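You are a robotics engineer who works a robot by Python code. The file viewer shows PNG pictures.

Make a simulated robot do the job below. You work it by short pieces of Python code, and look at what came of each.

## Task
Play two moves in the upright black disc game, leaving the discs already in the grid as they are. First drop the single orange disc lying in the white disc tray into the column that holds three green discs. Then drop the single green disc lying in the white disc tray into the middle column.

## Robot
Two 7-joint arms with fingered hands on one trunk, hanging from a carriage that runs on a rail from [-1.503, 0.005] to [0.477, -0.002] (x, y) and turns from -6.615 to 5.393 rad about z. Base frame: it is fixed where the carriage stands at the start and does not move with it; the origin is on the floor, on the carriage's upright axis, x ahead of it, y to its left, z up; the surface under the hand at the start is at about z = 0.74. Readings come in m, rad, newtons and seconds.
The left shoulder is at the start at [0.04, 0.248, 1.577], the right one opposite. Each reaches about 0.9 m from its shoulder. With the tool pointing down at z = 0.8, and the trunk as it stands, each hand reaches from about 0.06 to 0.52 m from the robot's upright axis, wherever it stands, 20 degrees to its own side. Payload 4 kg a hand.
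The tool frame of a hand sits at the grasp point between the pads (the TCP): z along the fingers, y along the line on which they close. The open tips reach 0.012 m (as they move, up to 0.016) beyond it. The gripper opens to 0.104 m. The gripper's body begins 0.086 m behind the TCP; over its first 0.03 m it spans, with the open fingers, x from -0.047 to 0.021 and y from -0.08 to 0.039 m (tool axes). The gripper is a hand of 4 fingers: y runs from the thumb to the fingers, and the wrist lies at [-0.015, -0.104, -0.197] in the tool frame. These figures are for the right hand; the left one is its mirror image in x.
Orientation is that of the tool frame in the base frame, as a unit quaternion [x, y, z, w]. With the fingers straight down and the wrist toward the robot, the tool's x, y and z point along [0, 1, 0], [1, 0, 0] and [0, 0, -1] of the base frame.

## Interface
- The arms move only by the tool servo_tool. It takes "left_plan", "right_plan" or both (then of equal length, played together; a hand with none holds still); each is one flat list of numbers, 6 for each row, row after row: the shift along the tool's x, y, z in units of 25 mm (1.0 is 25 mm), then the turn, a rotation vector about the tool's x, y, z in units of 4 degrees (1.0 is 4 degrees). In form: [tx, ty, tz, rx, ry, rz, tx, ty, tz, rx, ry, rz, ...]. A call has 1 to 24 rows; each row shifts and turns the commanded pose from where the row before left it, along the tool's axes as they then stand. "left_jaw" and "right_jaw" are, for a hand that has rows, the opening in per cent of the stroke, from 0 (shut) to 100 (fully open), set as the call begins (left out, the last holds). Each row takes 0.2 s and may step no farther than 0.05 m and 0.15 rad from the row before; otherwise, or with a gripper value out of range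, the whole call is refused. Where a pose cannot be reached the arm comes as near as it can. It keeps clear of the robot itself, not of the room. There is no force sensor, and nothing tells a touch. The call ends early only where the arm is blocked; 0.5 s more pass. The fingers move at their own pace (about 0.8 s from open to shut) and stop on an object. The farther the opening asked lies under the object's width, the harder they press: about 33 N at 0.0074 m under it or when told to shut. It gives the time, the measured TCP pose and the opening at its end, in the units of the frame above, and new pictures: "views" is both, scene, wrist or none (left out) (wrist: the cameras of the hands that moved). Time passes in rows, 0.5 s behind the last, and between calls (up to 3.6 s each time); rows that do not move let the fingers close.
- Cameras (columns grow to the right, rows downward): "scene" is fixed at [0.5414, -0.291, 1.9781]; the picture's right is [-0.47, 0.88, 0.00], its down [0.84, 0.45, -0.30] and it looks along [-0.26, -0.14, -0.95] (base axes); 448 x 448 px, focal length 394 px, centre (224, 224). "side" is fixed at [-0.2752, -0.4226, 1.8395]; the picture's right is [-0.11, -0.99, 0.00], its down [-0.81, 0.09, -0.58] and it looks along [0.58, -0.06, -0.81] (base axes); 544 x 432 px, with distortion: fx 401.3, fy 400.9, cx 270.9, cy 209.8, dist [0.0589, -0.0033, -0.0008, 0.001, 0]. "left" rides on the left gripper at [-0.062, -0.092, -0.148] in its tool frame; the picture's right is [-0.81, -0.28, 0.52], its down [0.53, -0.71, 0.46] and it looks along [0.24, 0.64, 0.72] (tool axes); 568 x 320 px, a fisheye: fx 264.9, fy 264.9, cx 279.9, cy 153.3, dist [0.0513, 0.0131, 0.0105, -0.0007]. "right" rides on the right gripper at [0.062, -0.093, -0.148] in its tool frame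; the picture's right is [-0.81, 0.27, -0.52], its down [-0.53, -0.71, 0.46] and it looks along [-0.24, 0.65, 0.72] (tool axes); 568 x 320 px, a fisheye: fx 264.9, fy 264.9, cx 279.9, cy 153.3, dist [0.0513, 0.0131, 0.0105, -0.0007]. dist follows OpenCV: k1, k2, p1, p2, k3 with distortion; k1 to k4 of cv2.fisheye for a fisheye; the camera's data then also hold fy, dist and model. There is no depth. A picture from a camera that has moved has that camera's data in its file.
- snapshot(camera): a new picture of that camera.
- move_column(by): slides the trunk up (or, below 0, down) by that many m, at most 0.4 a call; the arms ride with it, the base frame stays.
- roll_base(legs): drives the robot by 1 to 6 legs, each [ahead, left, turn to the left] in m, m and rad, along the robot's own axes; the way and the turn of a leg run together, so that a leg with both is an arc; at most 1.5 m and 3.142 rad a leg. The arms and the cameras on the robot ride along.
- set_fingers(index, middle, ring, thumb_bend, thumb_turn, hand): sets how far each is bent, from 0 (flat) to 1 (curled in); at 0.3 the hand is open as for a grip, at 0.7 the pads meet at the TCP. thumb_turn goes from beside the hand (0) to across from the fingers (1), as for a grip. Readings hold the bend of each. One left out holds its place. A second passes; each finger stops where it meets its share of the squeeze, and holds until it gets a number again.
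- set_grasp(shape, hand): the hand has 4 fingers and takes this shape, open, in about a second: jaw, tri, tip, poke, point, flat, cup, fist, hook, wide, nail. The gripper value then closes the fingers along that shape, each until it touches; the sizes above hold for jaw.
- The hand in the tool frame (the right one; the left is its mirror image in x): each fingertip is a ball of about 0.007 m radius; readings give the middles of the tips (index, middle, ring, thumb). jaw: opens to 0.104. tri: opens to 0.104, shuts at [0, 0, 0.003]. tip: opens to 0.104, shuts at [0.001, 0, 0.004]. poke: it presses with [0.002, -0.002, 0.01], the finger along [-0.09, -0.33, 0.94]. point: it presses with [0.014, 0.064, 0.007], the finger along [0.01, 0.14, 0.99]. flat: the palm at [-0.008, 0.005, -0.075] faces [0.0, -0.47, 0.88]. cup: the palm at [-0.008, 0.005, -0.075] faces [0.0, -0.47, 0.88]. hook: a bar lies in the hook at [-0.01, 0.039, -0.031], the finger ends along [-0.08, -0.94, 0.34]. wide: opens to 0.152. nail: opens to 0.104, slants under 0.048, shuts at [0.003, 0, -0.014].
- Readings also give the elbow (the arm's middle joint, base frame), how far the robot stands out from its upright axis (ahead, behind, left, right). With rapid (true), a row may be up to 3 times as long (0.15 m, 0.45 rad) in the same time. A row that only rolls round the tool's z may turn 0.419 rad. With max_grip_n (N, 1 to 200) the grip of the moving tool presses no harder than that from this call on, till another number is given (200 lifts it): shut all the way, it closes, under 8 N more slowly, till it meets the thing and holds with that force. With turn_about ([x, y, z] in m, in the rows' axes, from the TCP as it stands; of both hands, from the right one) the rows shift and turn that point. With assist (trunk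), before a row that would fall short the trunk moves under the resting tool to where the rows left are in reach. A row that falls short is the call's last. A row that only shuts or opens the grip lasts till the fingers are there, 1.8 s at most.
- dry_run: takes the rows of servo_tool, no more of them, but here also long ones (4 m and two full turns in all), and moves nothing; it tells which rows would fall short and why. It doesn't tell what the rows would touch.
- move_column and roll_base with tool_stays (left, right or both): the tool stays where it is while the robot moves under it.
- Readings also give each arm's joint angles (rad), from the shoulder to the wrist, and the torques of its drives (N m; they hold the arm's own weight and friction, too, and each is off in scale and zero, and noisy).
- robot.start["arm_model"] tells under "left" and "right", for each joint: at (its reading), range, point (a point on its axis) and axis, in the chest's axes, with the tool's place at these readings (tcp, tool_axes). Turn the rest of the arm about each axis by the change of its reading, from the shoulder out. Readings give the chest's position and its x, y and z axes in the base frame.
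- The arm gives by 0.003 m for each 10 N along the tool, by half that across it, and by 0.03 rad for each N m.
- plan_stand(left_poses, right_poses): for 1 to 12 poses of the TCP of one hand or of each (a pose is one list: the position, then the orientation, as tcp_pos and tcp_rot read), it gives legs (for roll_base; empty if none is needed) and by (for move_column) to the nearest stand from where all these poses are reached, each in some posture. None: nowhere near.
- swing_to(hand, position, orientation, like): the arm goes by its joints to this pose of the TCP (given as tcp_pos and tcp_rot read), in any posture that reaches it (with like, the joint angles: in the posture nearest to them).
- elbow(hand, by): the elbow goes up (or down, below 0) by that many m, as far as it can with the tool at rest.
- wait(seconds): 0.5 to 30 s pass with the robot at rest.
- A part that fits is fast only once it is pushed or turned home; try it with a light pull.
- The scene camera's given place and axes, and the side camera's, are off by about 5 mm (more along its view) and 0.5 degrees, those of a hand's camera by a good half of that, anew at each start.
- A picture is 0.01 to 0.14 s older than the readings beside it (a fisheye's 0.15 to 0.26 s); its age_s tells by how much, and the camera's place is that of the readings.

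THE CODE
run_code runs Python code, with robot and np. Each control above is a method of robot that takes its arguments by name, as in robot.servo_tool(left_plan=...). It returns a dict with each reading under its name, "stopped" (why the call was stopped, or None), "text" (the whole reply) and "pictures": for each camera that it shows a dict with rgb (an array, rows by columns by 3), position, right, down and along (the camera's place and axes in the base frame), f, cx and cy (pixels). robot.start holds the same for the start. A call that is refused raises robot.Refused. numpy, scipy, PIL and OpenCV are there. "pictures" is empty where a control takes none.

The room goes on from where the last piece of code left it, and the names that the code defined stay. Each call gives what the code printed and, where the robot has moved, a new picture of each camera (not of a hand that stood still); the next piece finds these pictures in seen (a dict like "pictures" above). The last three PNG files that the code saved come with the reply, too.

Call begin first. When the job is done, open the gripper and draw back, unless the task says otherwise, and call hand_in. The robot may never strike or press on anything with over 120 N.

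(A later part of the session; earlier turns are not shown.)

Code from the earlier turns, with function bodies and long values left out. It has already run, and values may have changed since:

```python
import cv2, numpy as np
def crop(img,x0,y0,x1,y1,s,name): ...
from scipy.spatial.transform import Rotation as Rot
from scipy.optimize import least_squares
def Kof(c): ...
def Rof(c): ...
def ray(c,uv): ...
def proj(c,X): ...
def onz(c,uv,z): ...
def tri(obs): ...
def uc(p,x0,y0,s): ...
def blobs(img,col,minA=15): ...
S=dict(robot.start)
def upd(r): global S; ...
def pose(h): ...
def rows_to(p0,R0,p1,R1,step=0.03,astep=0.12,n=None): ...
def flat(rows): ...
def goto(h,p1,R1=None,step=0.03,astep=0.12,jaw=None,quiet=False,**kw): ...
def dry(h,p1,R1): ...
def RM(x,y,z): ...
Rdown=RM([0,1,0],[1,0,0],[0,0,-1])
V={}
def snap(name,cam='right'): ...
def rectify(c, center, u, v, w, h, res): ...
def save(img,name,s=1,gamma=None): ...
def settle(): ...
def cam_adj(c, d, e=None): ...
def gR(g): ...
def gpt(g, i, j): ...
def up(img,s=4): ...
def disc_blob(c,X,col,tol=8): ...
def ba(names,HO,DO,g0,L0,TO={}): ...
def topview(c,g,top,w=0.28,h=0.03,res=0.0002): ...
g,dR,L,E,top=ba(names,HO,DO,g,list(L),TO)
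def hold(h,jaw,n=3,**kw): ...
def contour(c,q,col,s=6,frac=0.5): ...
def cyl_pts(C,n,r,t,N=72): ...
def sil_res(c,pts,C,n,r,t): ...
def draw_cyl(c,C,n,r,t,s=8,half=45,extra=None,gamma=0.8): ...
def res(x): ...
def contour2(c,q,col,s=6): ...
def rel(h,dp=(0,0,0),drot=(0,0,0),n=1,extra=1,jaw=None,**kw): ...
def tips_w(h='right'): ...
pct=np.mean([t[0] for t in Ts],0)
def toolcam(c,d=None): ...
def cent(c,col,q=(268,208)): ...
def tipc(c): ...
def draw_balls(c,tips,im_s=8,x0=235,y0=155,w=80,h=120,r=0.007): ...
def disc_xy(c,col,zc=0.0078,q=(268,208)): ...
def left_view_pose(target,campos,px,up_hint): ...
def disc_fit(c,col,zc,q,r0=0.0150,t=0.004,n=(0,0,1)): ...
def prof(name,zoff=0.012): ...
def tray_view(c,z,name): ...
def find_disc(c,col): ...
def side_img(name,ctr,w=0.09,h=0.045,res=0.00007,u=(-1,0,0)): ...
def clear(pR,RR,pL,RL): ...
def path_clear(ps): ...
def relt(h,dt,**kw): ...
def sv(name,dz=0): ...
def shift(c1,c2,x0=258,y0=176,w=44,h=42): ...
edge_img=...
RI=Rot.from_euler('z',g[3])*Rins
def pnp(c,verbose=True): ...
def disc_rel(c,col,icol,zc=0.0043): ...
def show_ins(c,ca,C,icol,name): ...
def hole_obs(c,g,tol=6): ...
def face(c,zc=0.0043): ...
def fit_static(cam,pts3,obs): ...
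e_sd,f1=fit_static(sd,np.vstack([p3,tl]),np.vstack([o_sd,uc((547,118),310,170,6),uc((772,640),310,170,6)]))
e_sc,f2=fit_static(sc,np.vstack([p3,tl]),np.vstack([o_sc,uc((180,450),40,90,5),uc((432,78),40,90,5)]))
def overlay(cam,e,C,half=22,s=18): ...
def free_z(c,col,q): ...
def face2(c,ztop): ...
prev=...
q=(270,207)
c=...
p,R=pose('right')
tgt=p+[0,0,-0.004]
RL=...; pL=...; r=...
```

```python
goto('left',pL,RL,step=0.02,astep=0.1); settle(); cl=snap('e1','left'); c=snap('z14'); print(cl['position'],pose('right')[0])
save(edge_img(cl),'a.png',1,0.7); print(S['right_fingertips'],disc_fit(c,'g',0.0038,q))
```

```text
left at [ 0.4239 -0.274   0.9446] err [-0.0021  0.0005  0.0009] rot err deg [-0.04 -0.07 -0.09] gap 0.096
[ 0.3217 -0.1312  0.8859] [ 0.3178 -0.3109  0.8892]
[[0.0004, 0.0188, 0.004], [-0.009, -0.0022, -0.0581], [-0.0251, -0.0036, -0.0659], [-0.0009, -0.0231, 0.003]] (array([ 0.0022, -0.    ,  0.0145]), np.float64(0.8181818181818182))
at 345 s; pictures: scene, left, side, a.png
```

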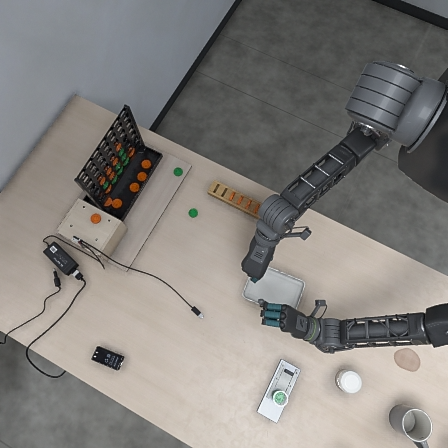

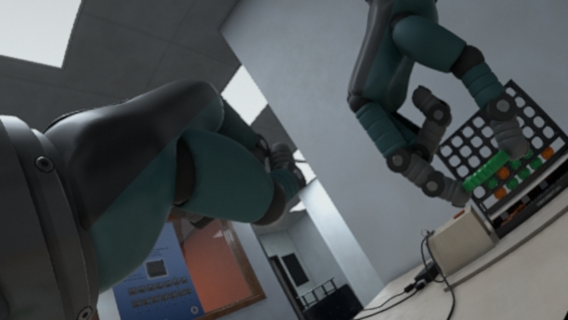

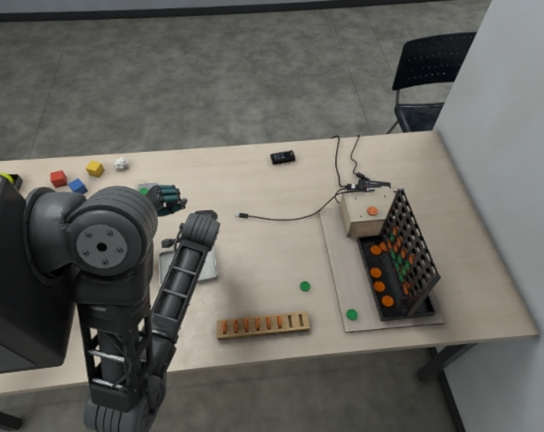

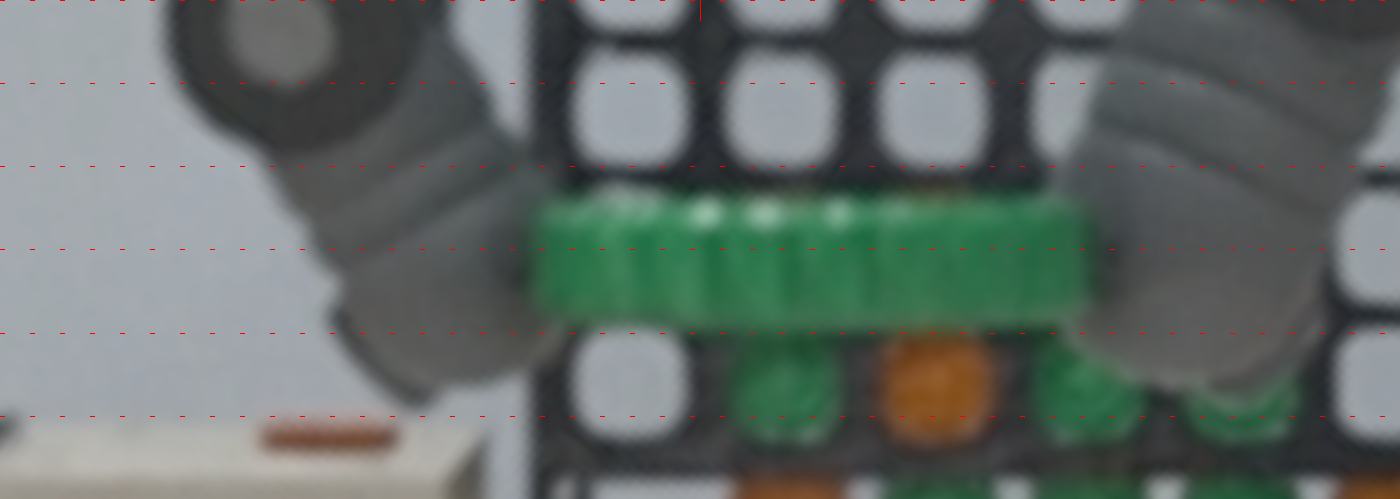

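```python
p,R=pose('left')
goto('left',p+[0.02,0.14,0.04],step=0.025)
goto('left',[0.44,0.05,1.08],step=0.03)
Rm=Rot.from_euler('x',-30,degrees=True)*Rdown
dry('right',[0.30,-0.45,0.98],Rdown)
dry('right',[0.30,-0.45,1.0],Rm)
dry('right',[0.22,-0.72,1.06],RI)
dry('right',[0.22,-0.8444,1.01],RI)
```

```text
left at [ 0.4446 -0.1349  0.9834] err [ 0.0004 -0.001  -0.0009] rot err deg [-0.01  0.07  0.09] gap 0.096
left at [0.4406 0.0511 1.0807] err [0.0006 0.0011 0.0007] rot err deg [ 0.1  -0.06 -0.08] gap 0.096
every row is in reach
right fingertips at the last pose, as now bent (base frame): [[0.319, -0.45, 0.977], [0.298, -0.458, 1.039], [0.296, -0.474, 1.047], [0.278, -0.45, 0.978]]
right hand would fall short: row 1, 2, 3, 4, 5, 6, 7, 8, 9, 10, 11, 12 (row 1: joint 5 at its end (1 is at the shoulder); short by 0.011 m and 0.035 rad; another posture of the arm reaches the last pose; with assist the robot looks for a place from which the rows are in reach)
right fingertips at the last pose, as now bent (base frame): [[0.319, -0.451, 0.997], [0.298, -0.428, 1.056], [0.296, -0.438, 1.07], [0.278, -0.451, 0.999]]
right hand would fall short: row 1, 2, 3, 4, 5, 6, 7, 8, 9, 10, 11, 12 (row 1: joint 5 at its end (1 is at the shoulder); short by 0.035 m and 0.122 rad; another posture of the arm reaches the last pose; with assist the robot looks for a place from which the rows are in reach)
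right fingertips at the last pose, as now bent (base frame): [[0.238, -0.723, 1.061], [0.216, -0.661, 1.07], [0.214, -0.653, 1.086], [0.197, -0.722, 1.062]]
right hand would fall short: row 1, 2, 3, 4, 5, 6, 7, 8, 9, 10, 11, 12 (row 1: joint 5 at its end (1 is at the shoulder); short by 0.04 m and 0.122 rad; another posture of the arm reaches the last pose; with assist the robot looks for a place from which the rows are in reach)
right fingertips at the last pose, as now bent (base frame): [[0.238, -0.847, 1.011], [0.216, -0.785, 1.02], [0.214, -0.777, 1.036], [0.197, -0.847, 1.012]]
at 349 s; pictures: scene, left, side
```

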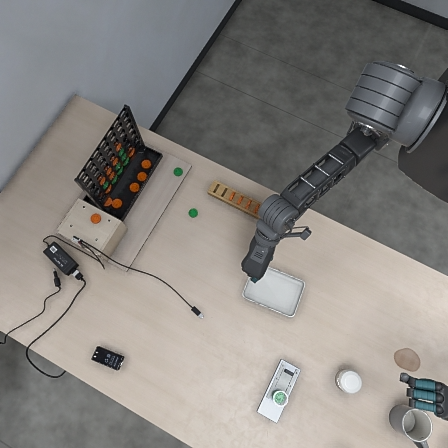

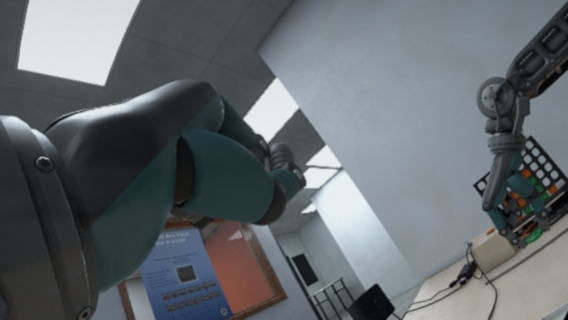

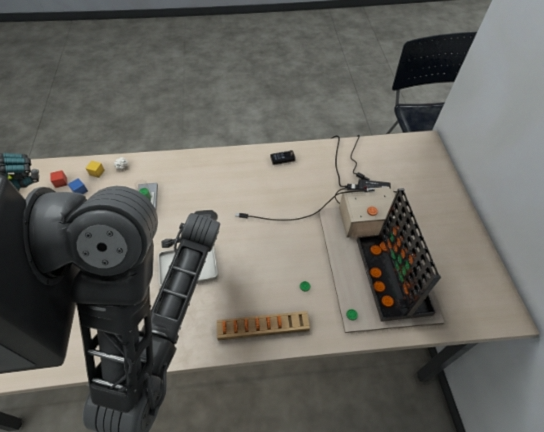

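```python
r=upd(robot.elbow(hand='right',by=0.08)); print(r['text'])
```

```text
t: 349.0
left_tcp_pos: [0.4405, 0.0506, 1.0804]
left_tcp_rot: [0.782, 0.089, 0.121, 0.605]
left_finger_gap: 0.096
left_shape: fist
left_bend: [1.0, 1.0, 1.0, 0.86, 0.85]
left_fingertips: [[-0.0066, -0.0056, -0.0576], [0.0103, -0.0072, -0.0586], [0.0256, -0.0105, -0.0634], [-0.0188, 0.0183, -0.0196]]
left_joint angles: [0.857, 0.904, -1.649, 1.67, 0.607, 1.021, 0.271]
left_joint torques: [12.01, 2.76, 8.02, 4.05, 0.41, 1.09, 0.04]
left_elbow: [0.2093, 0.4843, 1.2284]
right_tcp_pos: [0.3178, -0.3112, 0.8892]
right_tcp_rot: [0.707, 0.708, -0.001, 0.001]
right_finger_gap: 0.0247
right_shape: tip
right_bend: [0.6, 1.0, 1.0, 0.59, 1.0]
right_fingertips: [[0.0004, 0.0188, 0.004], [-0.009, -0.0022, -0.0581], [-0.0251, -0.0036, -0.0659], [-0.0013, -0.0222, 0.003]]
right_joint angles: [-0.599, -0.176, 0.318, 2.255, -2.855, 1.035, 2.721]
right_joint torques: [-0.09, 0.17, 0.69, 7.7, 0.52, -0.58, 0.11]
right_elbow: [-0.1173, -0.2026, 1.0912]
right hand out of reach, approached as far as the arm can: row 1
trunk travel left (down, up): [-0.499, 0.264]
robot x, y, heading: [0.003, -0.0012, -0.003]
stands out: [0.469, 0.192, 0.556, 0.376]
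chest position: [0.0006, 0.0003, 1.3772]
chest axes: [[1.0, 0.0, 0.0], [0.0, 1.0, -0.0001], [0.0, 0.0001, 1.0]]
at 349 s; pictures: scene, side
```

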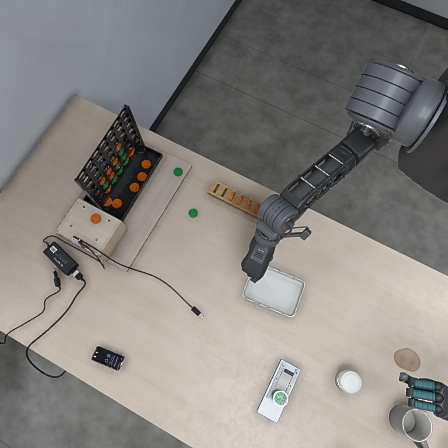

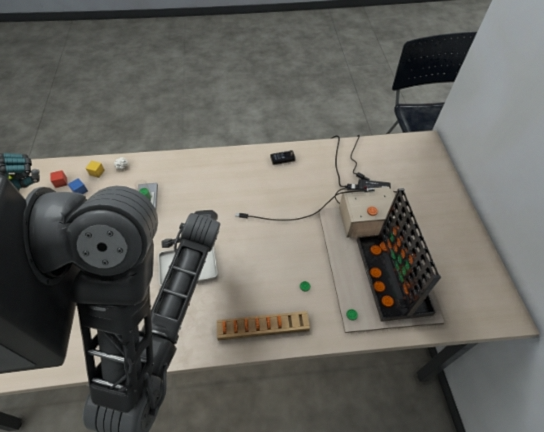

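```python
AM=robot.start['arm_model']['right']
def fk(qv):
    R=Rot.identity(); t=np.zeros(3); pts=[]
    for a,p0,ax,qq in zip(AM['at'],AM['point'],AM['axis'],qv):
        p0=np.array(p0); pts.append(R.apply(p0)+t)
        Rj=Rot.from_rotvec(np.array(ax)/np.linalg.norm(ax)*(qq-a))
        t=R.apply(p0-Rj.apply(p0))+t; R=R*Rj
    ch=np.array(S['chest position'])
    return R.apply(AM['tcp'])+t+ch,R*Rot.from_matrix(np.array(AM['tool_axes']).T),np.array(pts)+ch
q0=np.array(S['right_joint angles']); print(fk(q0)[0],fk(q0)[1].as_quat())
def ik(p,R,qs):
    lo,hi=np.array(AM['range']).T
    s=least_squares(lambda x: np.r_[(fk(x)[0]-p)*100,(fk(x)[1]*R.inv()).as_rotvec()*30,(x-qs)*0.1],np.clip(qs,lo+.01,hi-.01),bounds=(lo,hi)); return s.x
for pT,RT in [([0.30,-0.45,1.0],Rm),([0.33,-0.40,0.98],Rdown)]:
    q1=ik(np.array(pT),RT,np.array([0.4,1.5,-1.4,2.2,-0.2,-1.0,1.4])); print(q1)
    for t in np.linspace(0,1,9):
        p,R,pts=fk(q0+(q1-q0)*t); print('  ',p,'z',R.apply([0,0,1]).round(2),'cam',(p+R.apply(pct)).round(3),'elbow',pts[3].round(3))
```

```text
[ 0.3178 -0.3101  0.8899] [ 0.7065  0.7078 -0.0007 -0.0001]
[ 0.4352  1.7715 -1.3593  2.4838 -0.0559 -1.1314  1.328 ]
   [ 0.3178 -0.3101  0.8899] z [-0. -0. -1.] cam [ 0.226 -0.248  1.038] elbow [-0.116 -0.201  1.096]
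   [ 0.4404 -0.2131  1.0102] z [ 0.47  0.15 -0.87] cam [ 0.274 -0.207  1.093] elbow [-0.079 -0.273  1.075]
   [ 0.4661 -0.1161  1.1214] z [ 0.67  0.4  -0.63] cam [ 0.288 -0.165  1.137] elbow [-0.034 -0.344  1.075]
   [ 0.4441 -0.0551  1.1871] z [ 0.67  0.59 -0.44] cam [ 0.278 -0.134  1.164] elbow [ 0.01  -0.411  1.096]
   [ 0.4236 -0.0375  1.1991] z [ 0.64  0.66 -0.41] cam [ 0.262 -0.124  1.172] elbow [ 0.048 -0.47   1.138]
   [ 0.4221 -0.0637  1.1614] z [ 0.62  0.58 -0.53] cam [ 0.251 -0.135  1.162] elbow [ 0.072 -0.518  1.197]
   [ 0.424  -0.1443  1.0904] z [ 0.59  0.32 -0.74] cam [ 0.247 -0.172  1.139] elbow [ 0.079 -0.552  1.267]
   [ 0.3944 -0.2841  1.0225] z [ 0.4  -0.1  -0.91] cam [ 0.239 -0.237  1.112] elbow [ 0.065 -0.571  1.341]
   [ 0.3  -0.45  1.  ] z [ 0.   -0.5  -0.87] cam [ 0.208 -0.322  1.098] elbow [ 0.032 -0.572  1.412]
[ 0.4697  1.8092 -1.3228  2.346   0.1259 -0.5436  1.521 ]
   [ 0.3178 -0.3101  0.8899] z [-0. -0. -1.] cam [ 0.226 -0.248  1.038] elbow [-0.116 -0.201  1.096]
   [ 0.4296 -0.2074  0.9944] z [ 0.39  0.19 -0.9 ] cam [ 0.271 -0.209  1.09 ] elbow [-0.077 -0.275  1.075]
   [ 0.4503 -0.1081  1.0871] z [ 0.52  0.45 -0.72] cam [ 0.282 -0.172  1.13 ] elbow [-0.031 -0.347  1.075]
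   [ 0.4242 -0.0449  1.1394] z [ 0.47  0.65 -0.59] cam [ 0.272 -0.15   1.153] elbow [ 0.015 -0.415  1.099]
   [ 0.3966 -0.0257  1.1477] z [ 0.37  0.74 -0.57] cam [ 0.258 -0.148  1.161] elbow [ 0.052 -0.474  1.143]
   [ 0.3885 -0.0496  1.1184] z [ 0.3   0.71 -0.64] cam [ 0.249 -0.165  1.157] elbow [ 0.076 -0.522  1.204]
   [ 0.3937 -0.1215  1.0642] z [ 0.27  0.55 -0.79] cam [ 0.248 -0.203  1.146] elbow [ 0.08  -0.556  1.277]
   [ 0.3854 -0.2454  1.0088] z [ 0.2   0.29 -0.94] cam [ 0.249 -0.261  1.134] elbow [ 0.063 -0.572  1.353]
   [ 0.33 -0.4   0.98] z [ 0. -0. -1.] cam [ 0.238 -0.338  1.128] elbow [ 0.026 -0.57   1.423]
at 349 s; pictures: none, as the robot has not moved
```

```python
p,R=pose('left')
r=dry('left',[0.42,0.25,1.15],Rdown)
if 'every row' in r['text']: goto('left',[0.42,0.25,1.15],Rdown)
else:
    r=dry('left',[0.44,0.22,1.15],R)
    if 'every row' in r['text']: goto('left',[0.44,0.22,1.15],R)
goto('right',[0.31,-0.40,0.95],Rdown,step=0.02); print(S['right_joint angles'])
q1=ik(np.array([0.33,-0.38,0.96]),Rdown,np.array([0.4,1.5,-1.4,2.2,-0.2,-1.0,1.4])); print(q1)
try:
    r=upd(robot.swing_to(hand='right',position=[0.33,-0.38,0.96],orientation=[float(x) for x in Rdown.as_quat()],like=[float(x) for x in q1])); print(r['text'])
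except robot.Refused as e: print('refused',e)
settle(); c=snap('z15'); print(shift(V['z14'],c,255,185,42,42),disc_fit(c,'g',0.0041,q))
```

```text
left hand would fall short: row 9, 10, 11 (row 9: joint 4 at its end (1 is at the shoulder); short by 0.01 m and 0.07 rad; another posture of the arm reaches the last pose; with assist the robot looks for a place from which the rows are in reach)
left fingertips at the last pose, as now bent (base frame): [[0.414, 0.245, 1.208], [0.413, 0.261, 1.208], [0.41, 0.276, 1.213], [0.438, 0.232, 1.17]]
every row is in reach
left fingertips at the last pose, as now bent (base frame): [[0.418, 0.274, 1.158], [0.433, 0.278, 1.158], [0.446, 0.288, 1.158], [0.416, 0.229, 1.171]]
left at [0.4415 0.2209 1.1517] err [0.0015 0.0009 0.0017] rot err deg [-0.   -0.02  0.16] gap 0.096
right at [ 0.3093 -0.3984  0.9511] err [-0.0007  0.0016  0.0011] rot err deg [0.   0.   0.08] gap 0.0247
[-0.623, 0.115, 0.524, 2.321, -2.559, 1.171, 2.826]
[ 0.4646  1.7229 -1.345   2.3358  0.0728 -0.6167  1.5453]
refused it found no way there; nothing moved
[-0.31 -0.33] (array([0.0023, 0.0002, 0.0146]), np.float64(0.8248587570621468))
at 353 s; pictures: scene, right, left, side
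```

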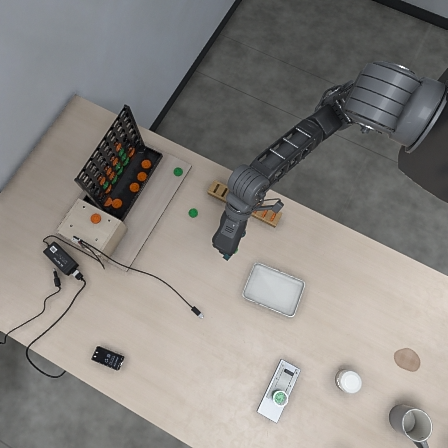

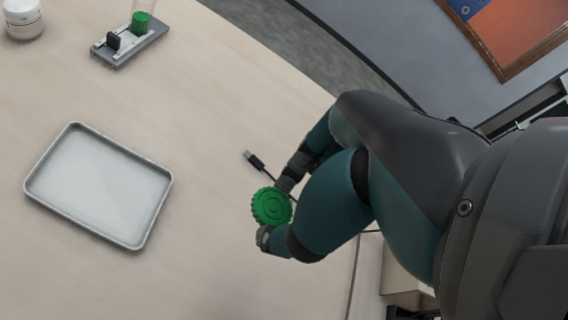

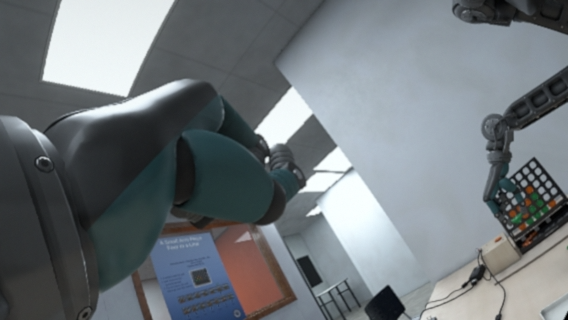

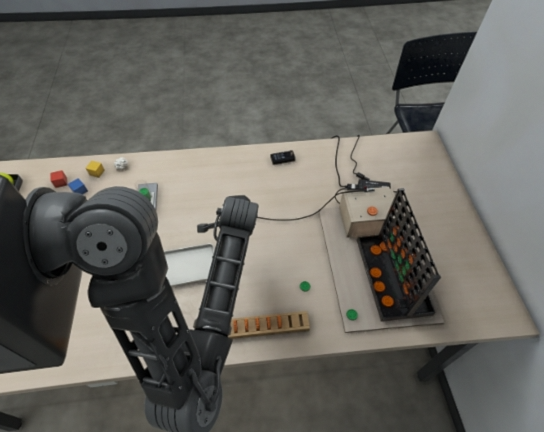

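```python
q0=np.array(S['right_joint angles']); q1=ik(np.array([0.33,-0.40,0.98]),Rdown,np.array([0.4,1.5,-1.4,2.2,-0.2,-1.0,1.4]))
WP=[]
for t in np.linspace(0,1,9):
    qq=q0+(q1-q0)*t; p,R,pts=fk(qq); print('  ',p,'z',R.apply([0,0,1]).round(2),'elbow',pts[3].round(3),'clear L',clear(p,R,*pose('left')))
    WP.append((p,R,qq))
ok=min(w[0][2] for w in WP)>0.94 and max(w[0][0] for w in WP)<0.55 and min(clear(w[0],w[1],*pose('left')) for w in WP)>0.08
print(ok)
if ok:
    for p,R,qq in WP[2::2]:
        try:
            r=upd(robot.swing_to(hand='right',position=[float(x) for x in p],orientation=[float(x) for x in R.as_quat()],like=[float(x) for x in qq]))
            print(S['t'],S['right_joint angles'],qq,S['right_finger_gap'])
        except robot.Refused as e: print('refused',e); break
    settle(); c=snap('z15'); print(shift(V['z14'],c,255,185,42,42),disc_fit(c,'g',0.0041,q))
```

```text
[ 0.3091 -0.3978  0.9497] z [-0.  0. -1.] elbow [-0.126 -0.3    1.1  ] clear L 0.563
   [ 0.4113 -0.2725  1.0311] z [ 0.32  0.2  -0.93] elbow [-0.077 -0.36   1.093] clear L 0.474
   [ 0.4311 -0.16    1.1062] z [ 0.42  0.46 -0.78] elbow [-0.027 -0.416  1.104] clear L 0.354
   [ 0.4108 -0.088   1.151 ] z [ 0.37  0.65 -0.66] elbow [ 0.018 -0.465  1.134] clear L 0.281
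   [ 0.3909 -0.0608  1.1591] z [ 0.29  0.73 -0.62] elbow [ 0.053 -0.507  1.179] clear L 0.257
   [ 0.3889 -0.0762  1.1318] z [ 0.25  0.7  -0.67] elbow [ 0.073 -0.54   1.236] clear L 0.273
   [ 0.3968 -0.1394  1.0777] z [ 0.25  0.55 -0.79] elbow [ 0.075 -0.563  1.299] clear L 0.343
   [ 0.3879 -0.2541  1.0181] z [ 0.19  0.29 -0.94] elbow [ 0.059 -0.573  1.363] clear L 0.468
   [ 0.33 -0.4   0.98] z [ 0. -0. -1.] elbow [ 0.025 -0.57   1.422] clear L 0.554
True
354.7 [-0.353, 0.602, 0.04, 2.327, -1.871, 0.684, 2.525] [-0.3498  0.5374  0.0621  2.3274 -1.8859  0.7409  2.4979] 0.0247
356.4 [-0.079, 0.962, -0.398, 2.334, -1.203, 0.312, 2.161] [-0.0765  0.9618 -0.3977  2.3338 -1.2118  0.3129  2.1698] 0.0247
358.9 [0.209, 1.388, -0.874, 2.34, -0.565, -0.119, 1.866] [ 0.1967  1.3863 -0.8576  2.3402 -0.5377 -0.1152  1.8416] 0.0246
360.5 [0.412, 1.824, -1.258, 2.356, 0.14, -0.545, 1.529] [ 0.47    1.8107 -1.3175  2.3466  0.1364 -0.5433  1.5135] 0.0241
[-0.95 -1.03] (array([0.0029, 0.0005, 0.0146]), np.float64(0.8181818181818182))
at 361 s; pictures: scene, right, side
```

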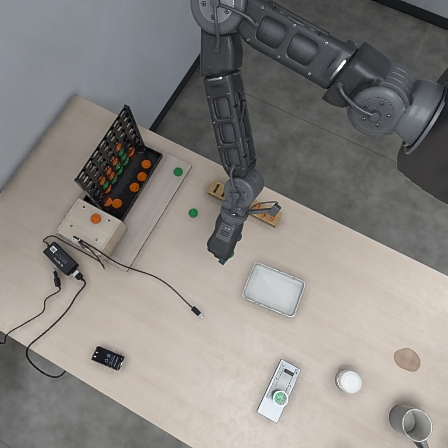

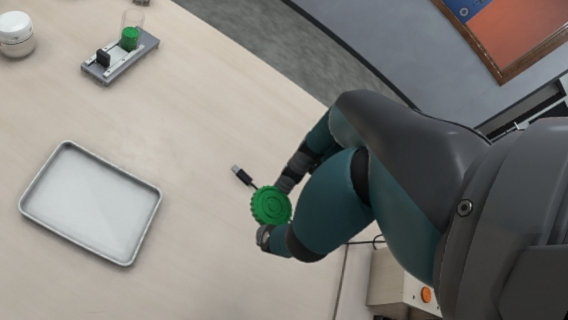

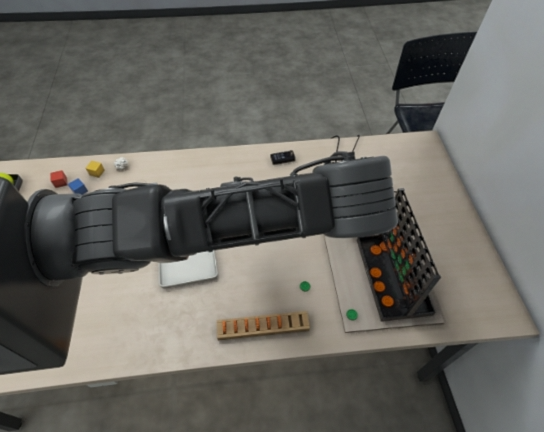

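```python
def go_ok(p,R,**kw):
    r=dry('right',p,R); assert 'every row' in r['text']; goto('right',p,R,**kw)
go_ok([0.30,-0.45,1.0],Rm,step=0.02,astep=0.08)
go_ok([0.23,-0.72,1.06],RI,step=0.02,astep=0.08)
go_ok([0.221,-0.80,1.04],RI,step=0.015); settle(); c=snap('a1'); disc_rel(c,'g',0,0.0041)
go_ok([0.221,-0.8437,1.031],RI,step=0.01); settle(); c=snap('a2'); ca,C,d=disc_rel(c,'g',0,0.0041); show_ins(c,ca,C,0,'a.png')
print(S['right_joint angles'],S['right_fingertips'])
```

```text
every row is in reach
right fingertips at the last pose, as now bent (base frame): [[0.317, -0.452, 0.996], [0.296, -0.429, 1.055], [0.295, -0.439, 1.07], [0.277, -0.453, 0.998]]
right at [ 0.2984 -0.4511  0.9993] err [-0.0016 -0.0011 -0.0007] rot err deg [0.08 0.01 0.33] gap 0.0241
every row is in reach
right fingertips at the last pose, as now bent (base frame): [[0.247, -0.723, 1.06], [0.225, -0.661, 1.069], [0.224, -0.653, 1.085], [0.207, -0.722, 1.061]]
right at [ 0.2282 -0.7205  1.0591] err [-0.0018 -0.0005 -0.0009] rot err deg [-0.05 -0.29 -0.32] gap 0.0241
every row is in reach
right fingertips at the last pose, as now bent (base frame): [[0.24, -0.802, 1.041], [0.218, -0.74, 1.05], [0.216, -0.732, 1.066], [0.2, -0.801, 1.041]]
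right at [ 0.2215 -0.7984  1.0407] err [0.0005 0.0016 0.0007] rot err deg [ 0.06 -0.29 -0.32] gap 0.0241
holes 19 rms 0.18 tcp vision [ 0.2206 -0.7977  1.0402] reading [ 0.2215 -0.7981  1.0407] rot err [ 0.02 -0.14 -0.19]
disc in tool [0.0033 0.0004 0.0145] 0.7  disc-slot mm [ 1.0692 46.1651 35.5793] bottom over top 20.0
every row is in reach
right fingertips at the last pose, as now bent (base frame): [[0.239, -0.847, 1.031], [0.217, -0.786, 1.04], [0.216, -0.778, 1.056], [0.199, -0.847, 1.031]]
right at [ 0.221  -0.8432  1.0316] err [0.     0.0005 0.0006] rot err deg [0.22 0.46 0.2 ] gap 0.0241
holes 11 rms 0.22 tcp vision [ 0.2205 -0.8434  1.0309] reading [ 0.2205 -0.8438  1.0318] rot err [0.26 0.55 0.21]
disc in tool [0.0032 0.0006 0.0144] 0.71  disc-slot mm [ 0.2768  0.4725 26.2576] bottom over top 10.7
[0.11, 1.705, -1.475, 1.578, -0.66, -1.337, 1.484] [[0.0003, 0.018, 0.004], [-0.0091, -0.0027, -0.0581], [-0.0251, -0.0036, -0.0659], [0.0007, -0.0223, 0.003]]
at 370 s; pictures: scene, right, side, a.png
```

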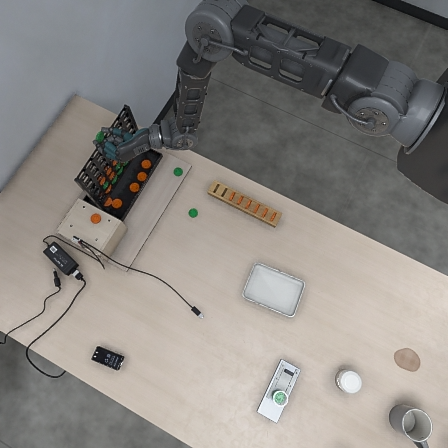

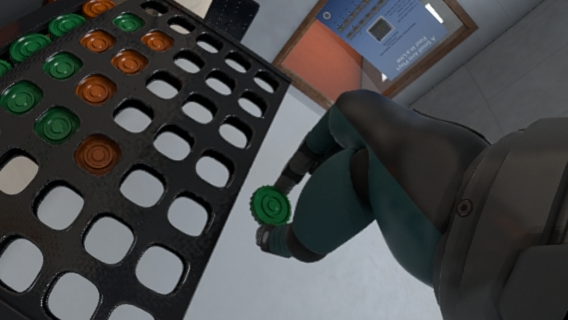

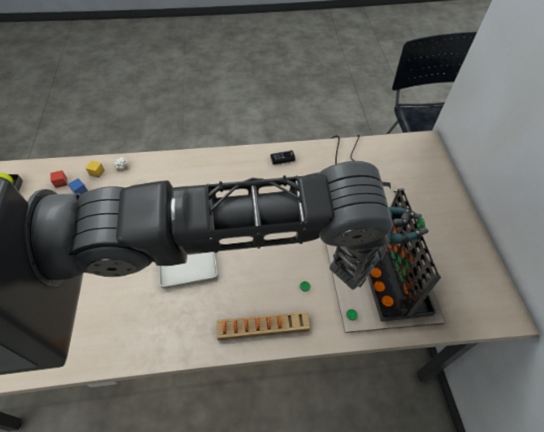

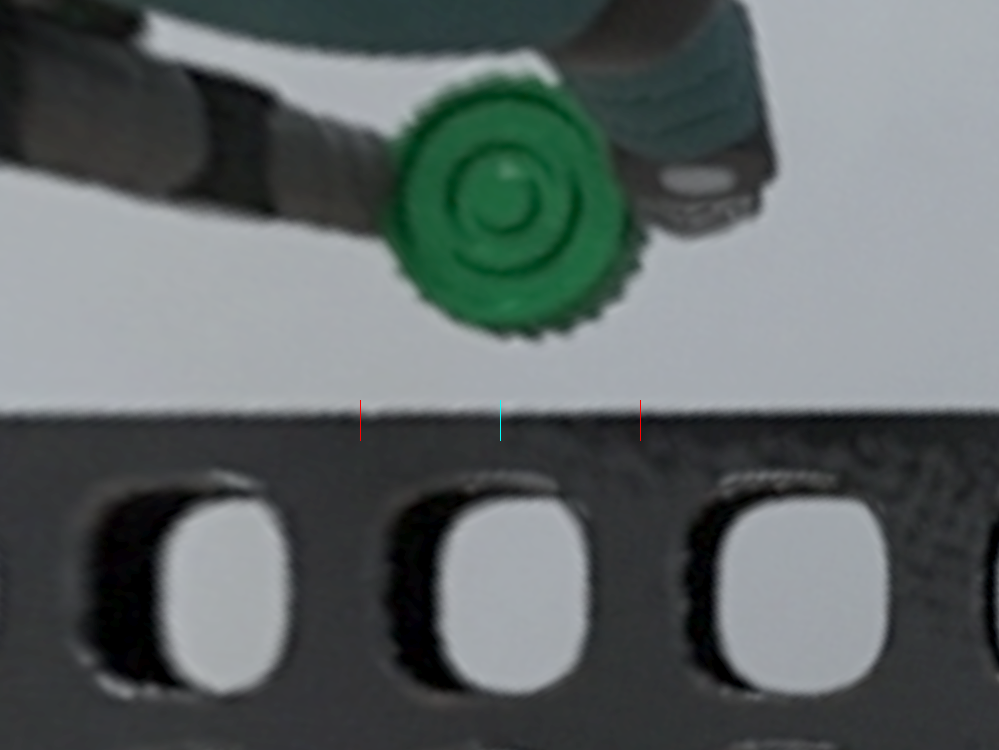

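```python
rel('right',(0.0008,-0.0001,-0.0085),n=3); settle(); c=snap('a3'); ca,C,d=disc_rel(c,'g',0,0.0041)
ims=[face(c,0.0041)]
if abs(d[1]-0.0003)<0.0008 and abs(d[0]-0.001)<0.002:
    for i in range(3):
        rel('right',(0,0,-0.0019)); c=snap('a4_%d'%i); sh=shift(V['a3'],c,268,184,26,30); print('shift',sh)
        ca,pt,Rt,ho=pnp(c); ims.append(face(c,0.0041))
        if sh is None or np.abs(sh).max()>1.5: break
for im in ims: cv2.circle(im,(208,208),130,(0,255,255),1)
save(np.hstack(ims),'b.png',1,0.7); show_ins(c,ca,C,0,'a.png')
```

```text
at [ 0.2218 -0.8439  1.0213] moved [  1.3  -0.1 -10.5] gap 0.0241 tips [0.0003, 0.018, 0.004] [0.0007, -0.0223, 0.003] tq [3.07, 21.18, 2.29, -2.13, 0.06, -1.12, 0.12]
holes 12 rms 0.26 tcp vision [ 0.2211 -0.8441  1.0225] reading [ 0.2217 -0.844   1.0215] rot err [0.27 0.55 0.15]
disc in tool [0.0033 0.0006 0.0144] 0.66  disc-slot mm [ 0.9023 -0.1949 17.839 ] bottom over top 2.2
at [ 0.2212 -0.8436  1.0195] moved [-0.5  0.4 -2. ] gap 0.0241 tips [0.0003, 0.018, 0.004] [0.0007, -0.0223, 0.003] tq [2.82, 21.0, 2.42, -2.13, 0.04, -1.16, 0.1]
shift [-0.    0.02]
holes 12 rms 0.26 tcp vision [ 0.2211 -0.844   1.0225] reading [ 0.2212 -0.8436  1.0195] rot err [0.18 0.53 0.17]
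at [ 0.2218 -0.8447  1.0189] moved [ 0.6 -1.1 -0.6] gap 0.0243 tips [0.0003, 0.018, 0.004] [-0.0012, -0.0222, 0.0031] tq [3.31, 21.3, 2.43, -2.09, 0.07, -1.05, 0.12]
shift [0.02 0.03]
holes 12 rms 0.25 tcp vision [ 0.2211 -0.8441  1.0187] reading [ 0.2218 -0.8447  1.0189] rot err [0.23 0.55 0.05]
at [ 0.2221 -0.8442  1.018 ] moved [ 0.3  0.5 -0.9] gap 0.0245 tips [0.0003, 0.018, 0.004] [-0.0012, -0.0222, 0.0031] tq [2.85, 20.89, 2.29, -2.18, 0.03, -1.05, 0.17]
shift [0.43 0.01]
holes 12 rms 0.25 tcp vision [ 0.221  -0.8441  1.0185] reading [ 0.2221 -0.8442  1.018 ] rot err [0.18 0.53 0.11]
at 373 s; pictures: scene, right, side, b.png, a.png
```

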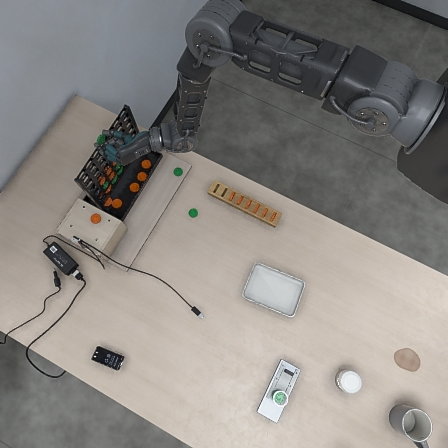

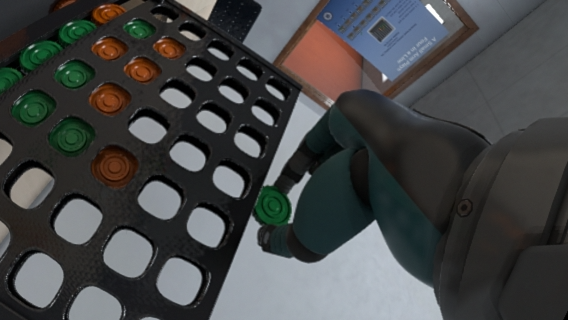

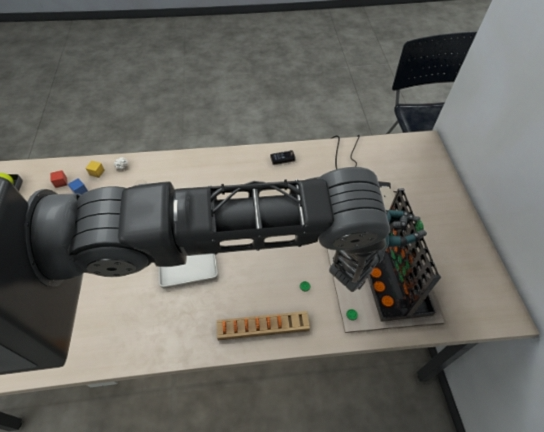

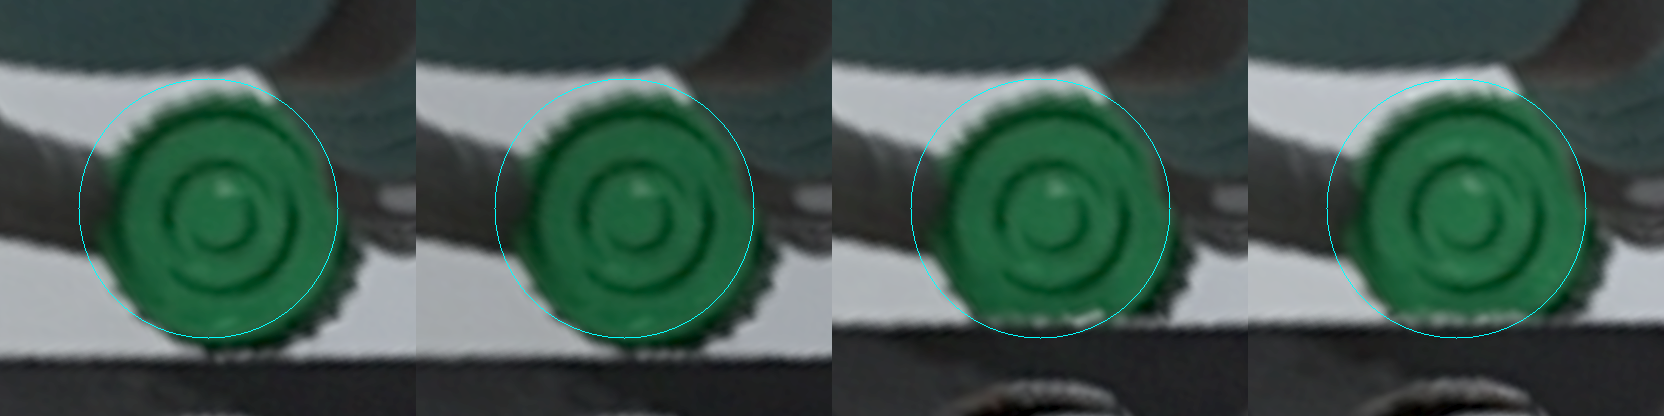

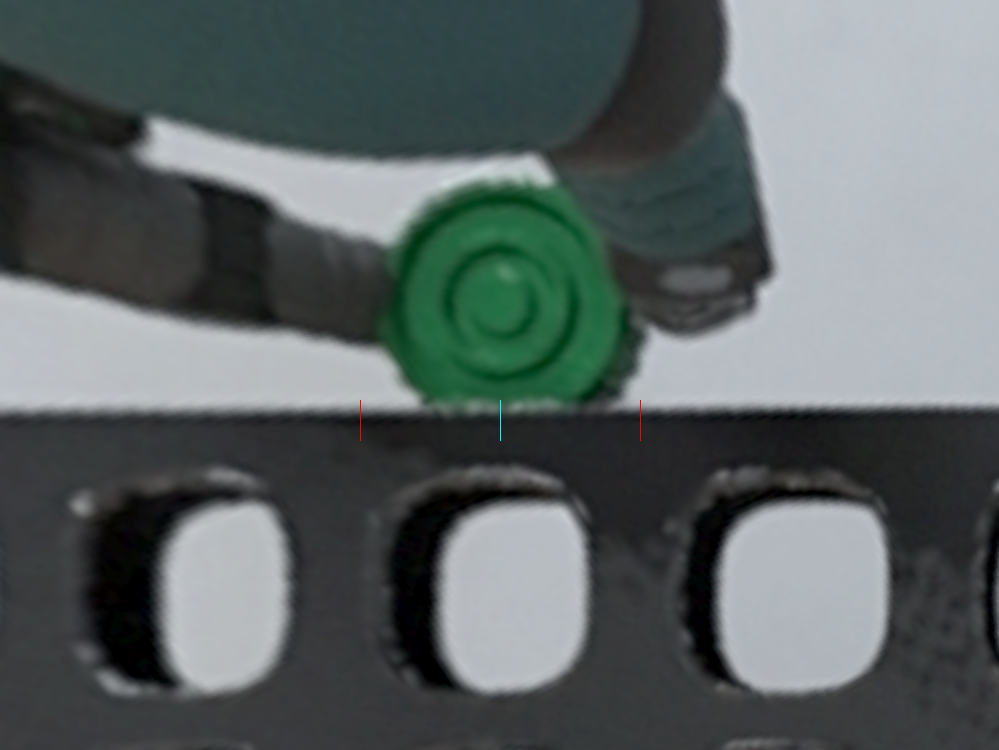

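```python
ims=[face(V['a4_2'],0.0041)]
for i in range(3):
    rel('right',(0,0,-0.0017)); settle(); c=snap('a5_%d'%i); sh=shift(V['a4_2'],c,270,184,26,28); print('shift',sh)
    ca,pt,Rt,ho=pnp(c); ims.append(face(c,0.0041))
    if sh is None or np.abs(sh).max()>1.5 or pt[2]<1.0135: break
for im in ims: cv2.circle(im,(208,208),130,(0,255,255),1)
save(np.hstack(ims),'b.png',1,0.7); show_ins(c,ca,C,0,'a.png')
sd2=snap('tmp_s','side'); sc2=snap('tmp_c','scene')
C=pt+Rt.apply([0.0032,-0.0007,0.0041])
save(np.hstack([overlay(sd2,e_sd,C),overlay(sc2,e_sc,C)]),'c.png')
```

```text
at [ 0.2218 -0.8432  1.0151] moved [-0.3  1.  -2.9] gap 0.0245 tips [0.0003, 0.018, 0.004] [-0.0012, -0.0222, 0.0031] tq [3.4, 22.25, 1.88, -1.84, 0.1, -1.07, 0.11]
shift [-0.45 -0.62]
holes 13 rms 0.29 tcp vision [ 0.221  -0.8442  1.0151] reading [ 0.2218 -0.8432  1.0153] rot err [0.2  0.54 0.15]
at [ 0.222  -0.8448  1.0151] moved [ 0.2 -1.6 -0.2] gap 0.0266 tips [0.0, 0.0191, 0.0039] [0.0, -0.0235, 0.0035] tq [3.13, 21.3, 2.36, -2.3, 0.05, -1.06, 0.13]
shift [-0.45 -0.47]
holes 13 rms 0.3 tcp vision [ 0.221  -0.8442  1.0141] reading [ 0.222  -0.8448  1.0151] rot err [0.15 0.54 0.2 ]
at [ 0.2224 -0.8445  1.012 ] moved [ 0.4  0.3 -3.1] gap 0.0267 tips [0.0, 0.0191, 0.0039] [0.0, -0.0235, 0.0035] tq [3.16, 21.13, 2.18, -2.34, 0.02, -1.16, 0.15]
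shift [-0.02  0.16]
holes 12 rms 0.22 tcp vision [ 0.221  -0.8442  1.0121] reading [ 0.2224 -0.8445  1.012 ] rot err [0.25 0.53 0.04]
at 377 s; pictures: scene, right, side, b.png, a.png, c.png
```

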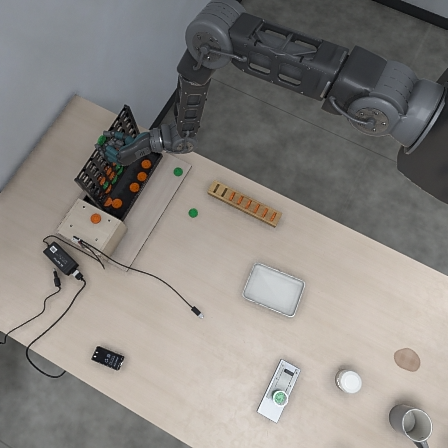

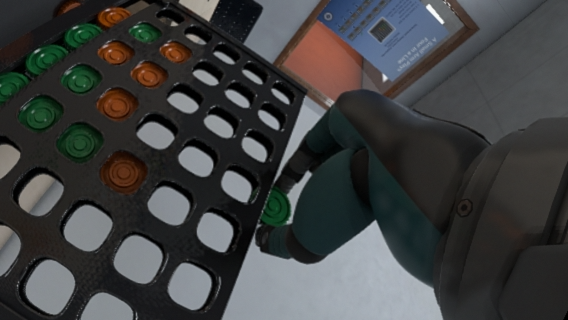

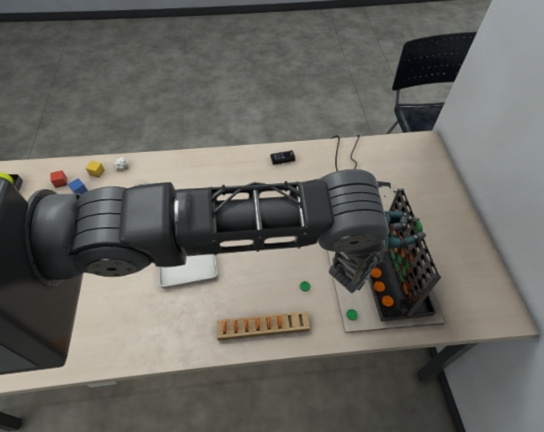

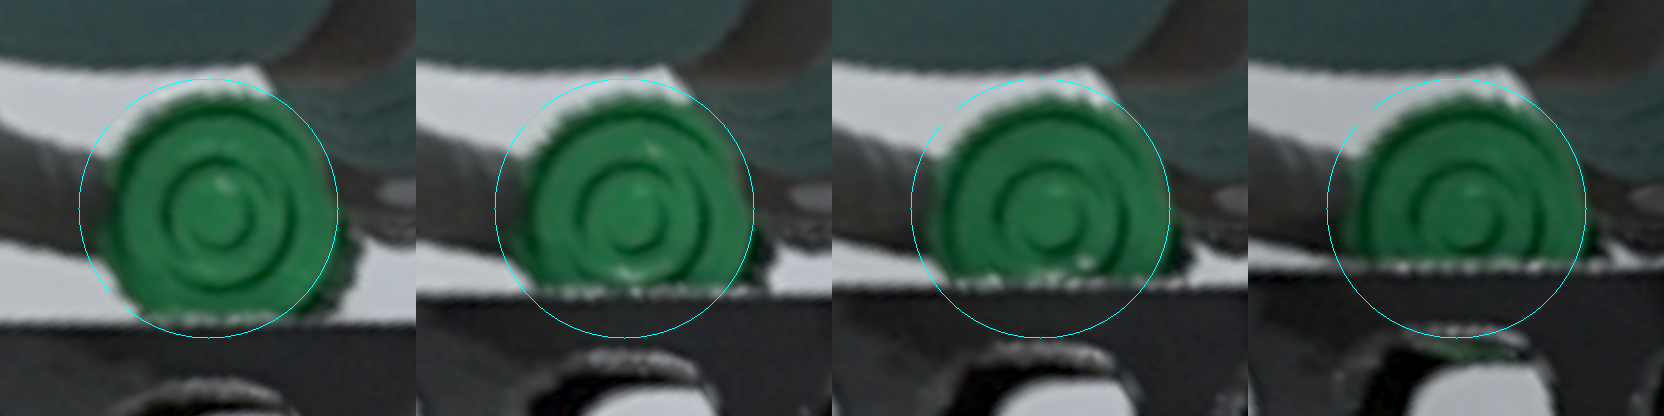

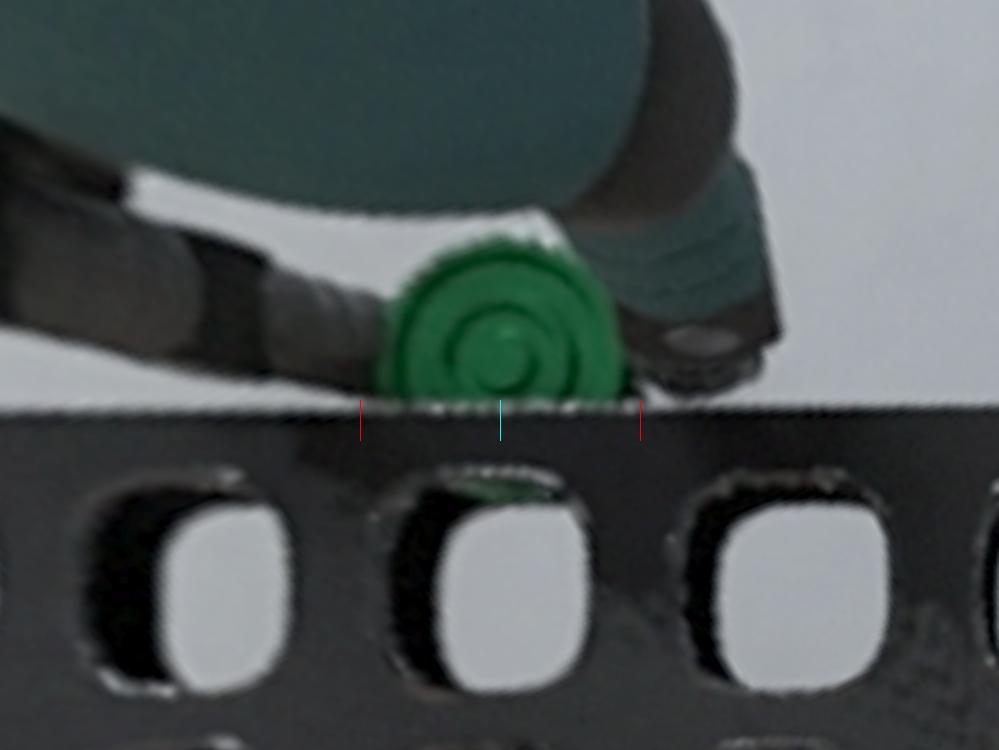

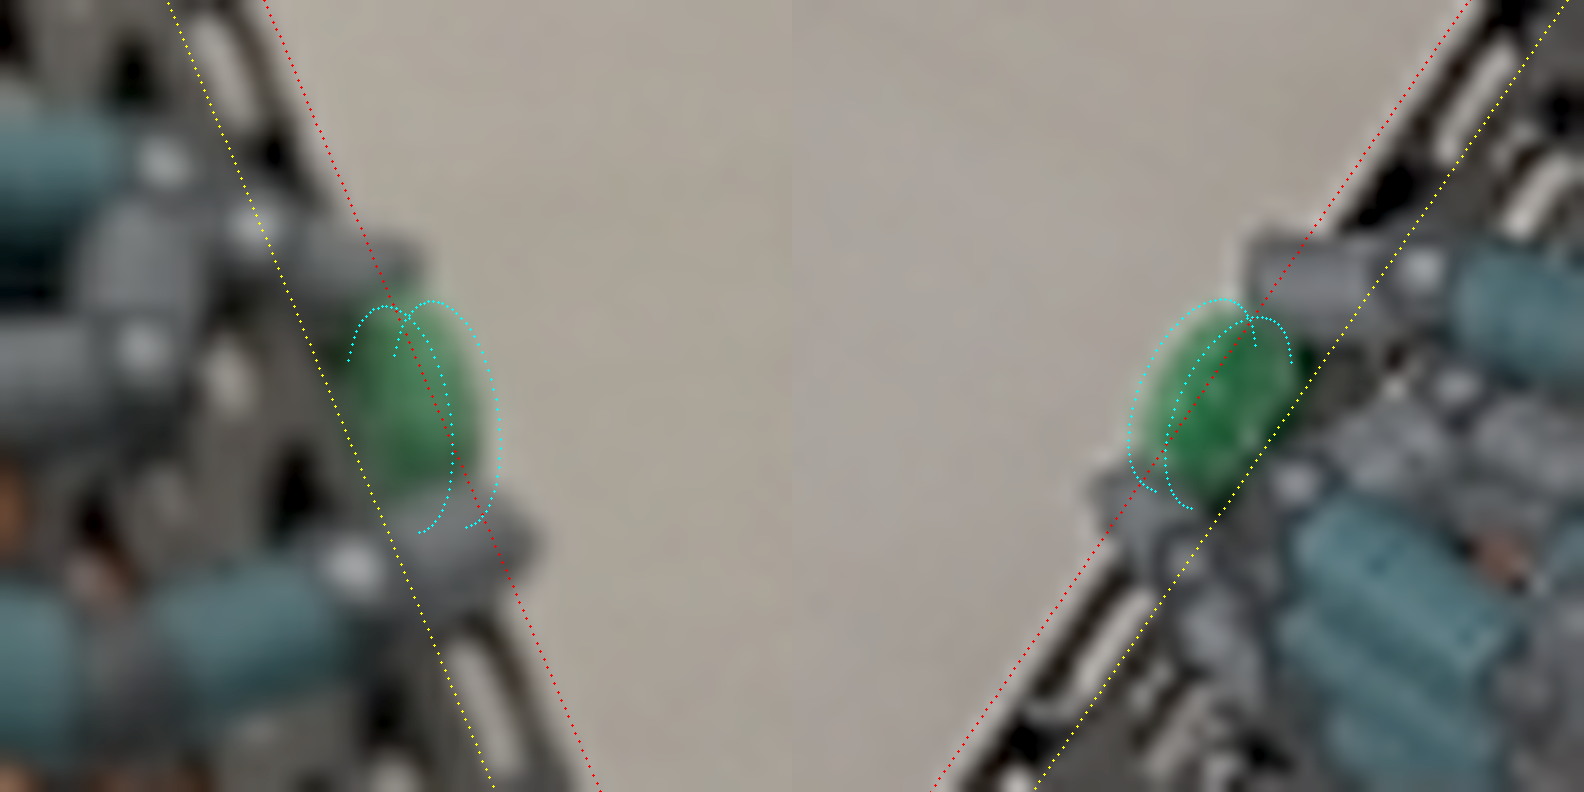

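```python
hold('right',0,n=3,max_grip_n=3)
hold('right',38,n=5); upd(robot.wait(seconds=1)); c=snap('a6')
save(rectify(cam_adj(c,dR),g[:3]+[0,0,-0.055],[-1,0,0],[0,0,-1],0.30,0.26,0.0003),'a.png',1,0.8)
```

```text
at 380 s; pictures: scene, right, side, a.png
```

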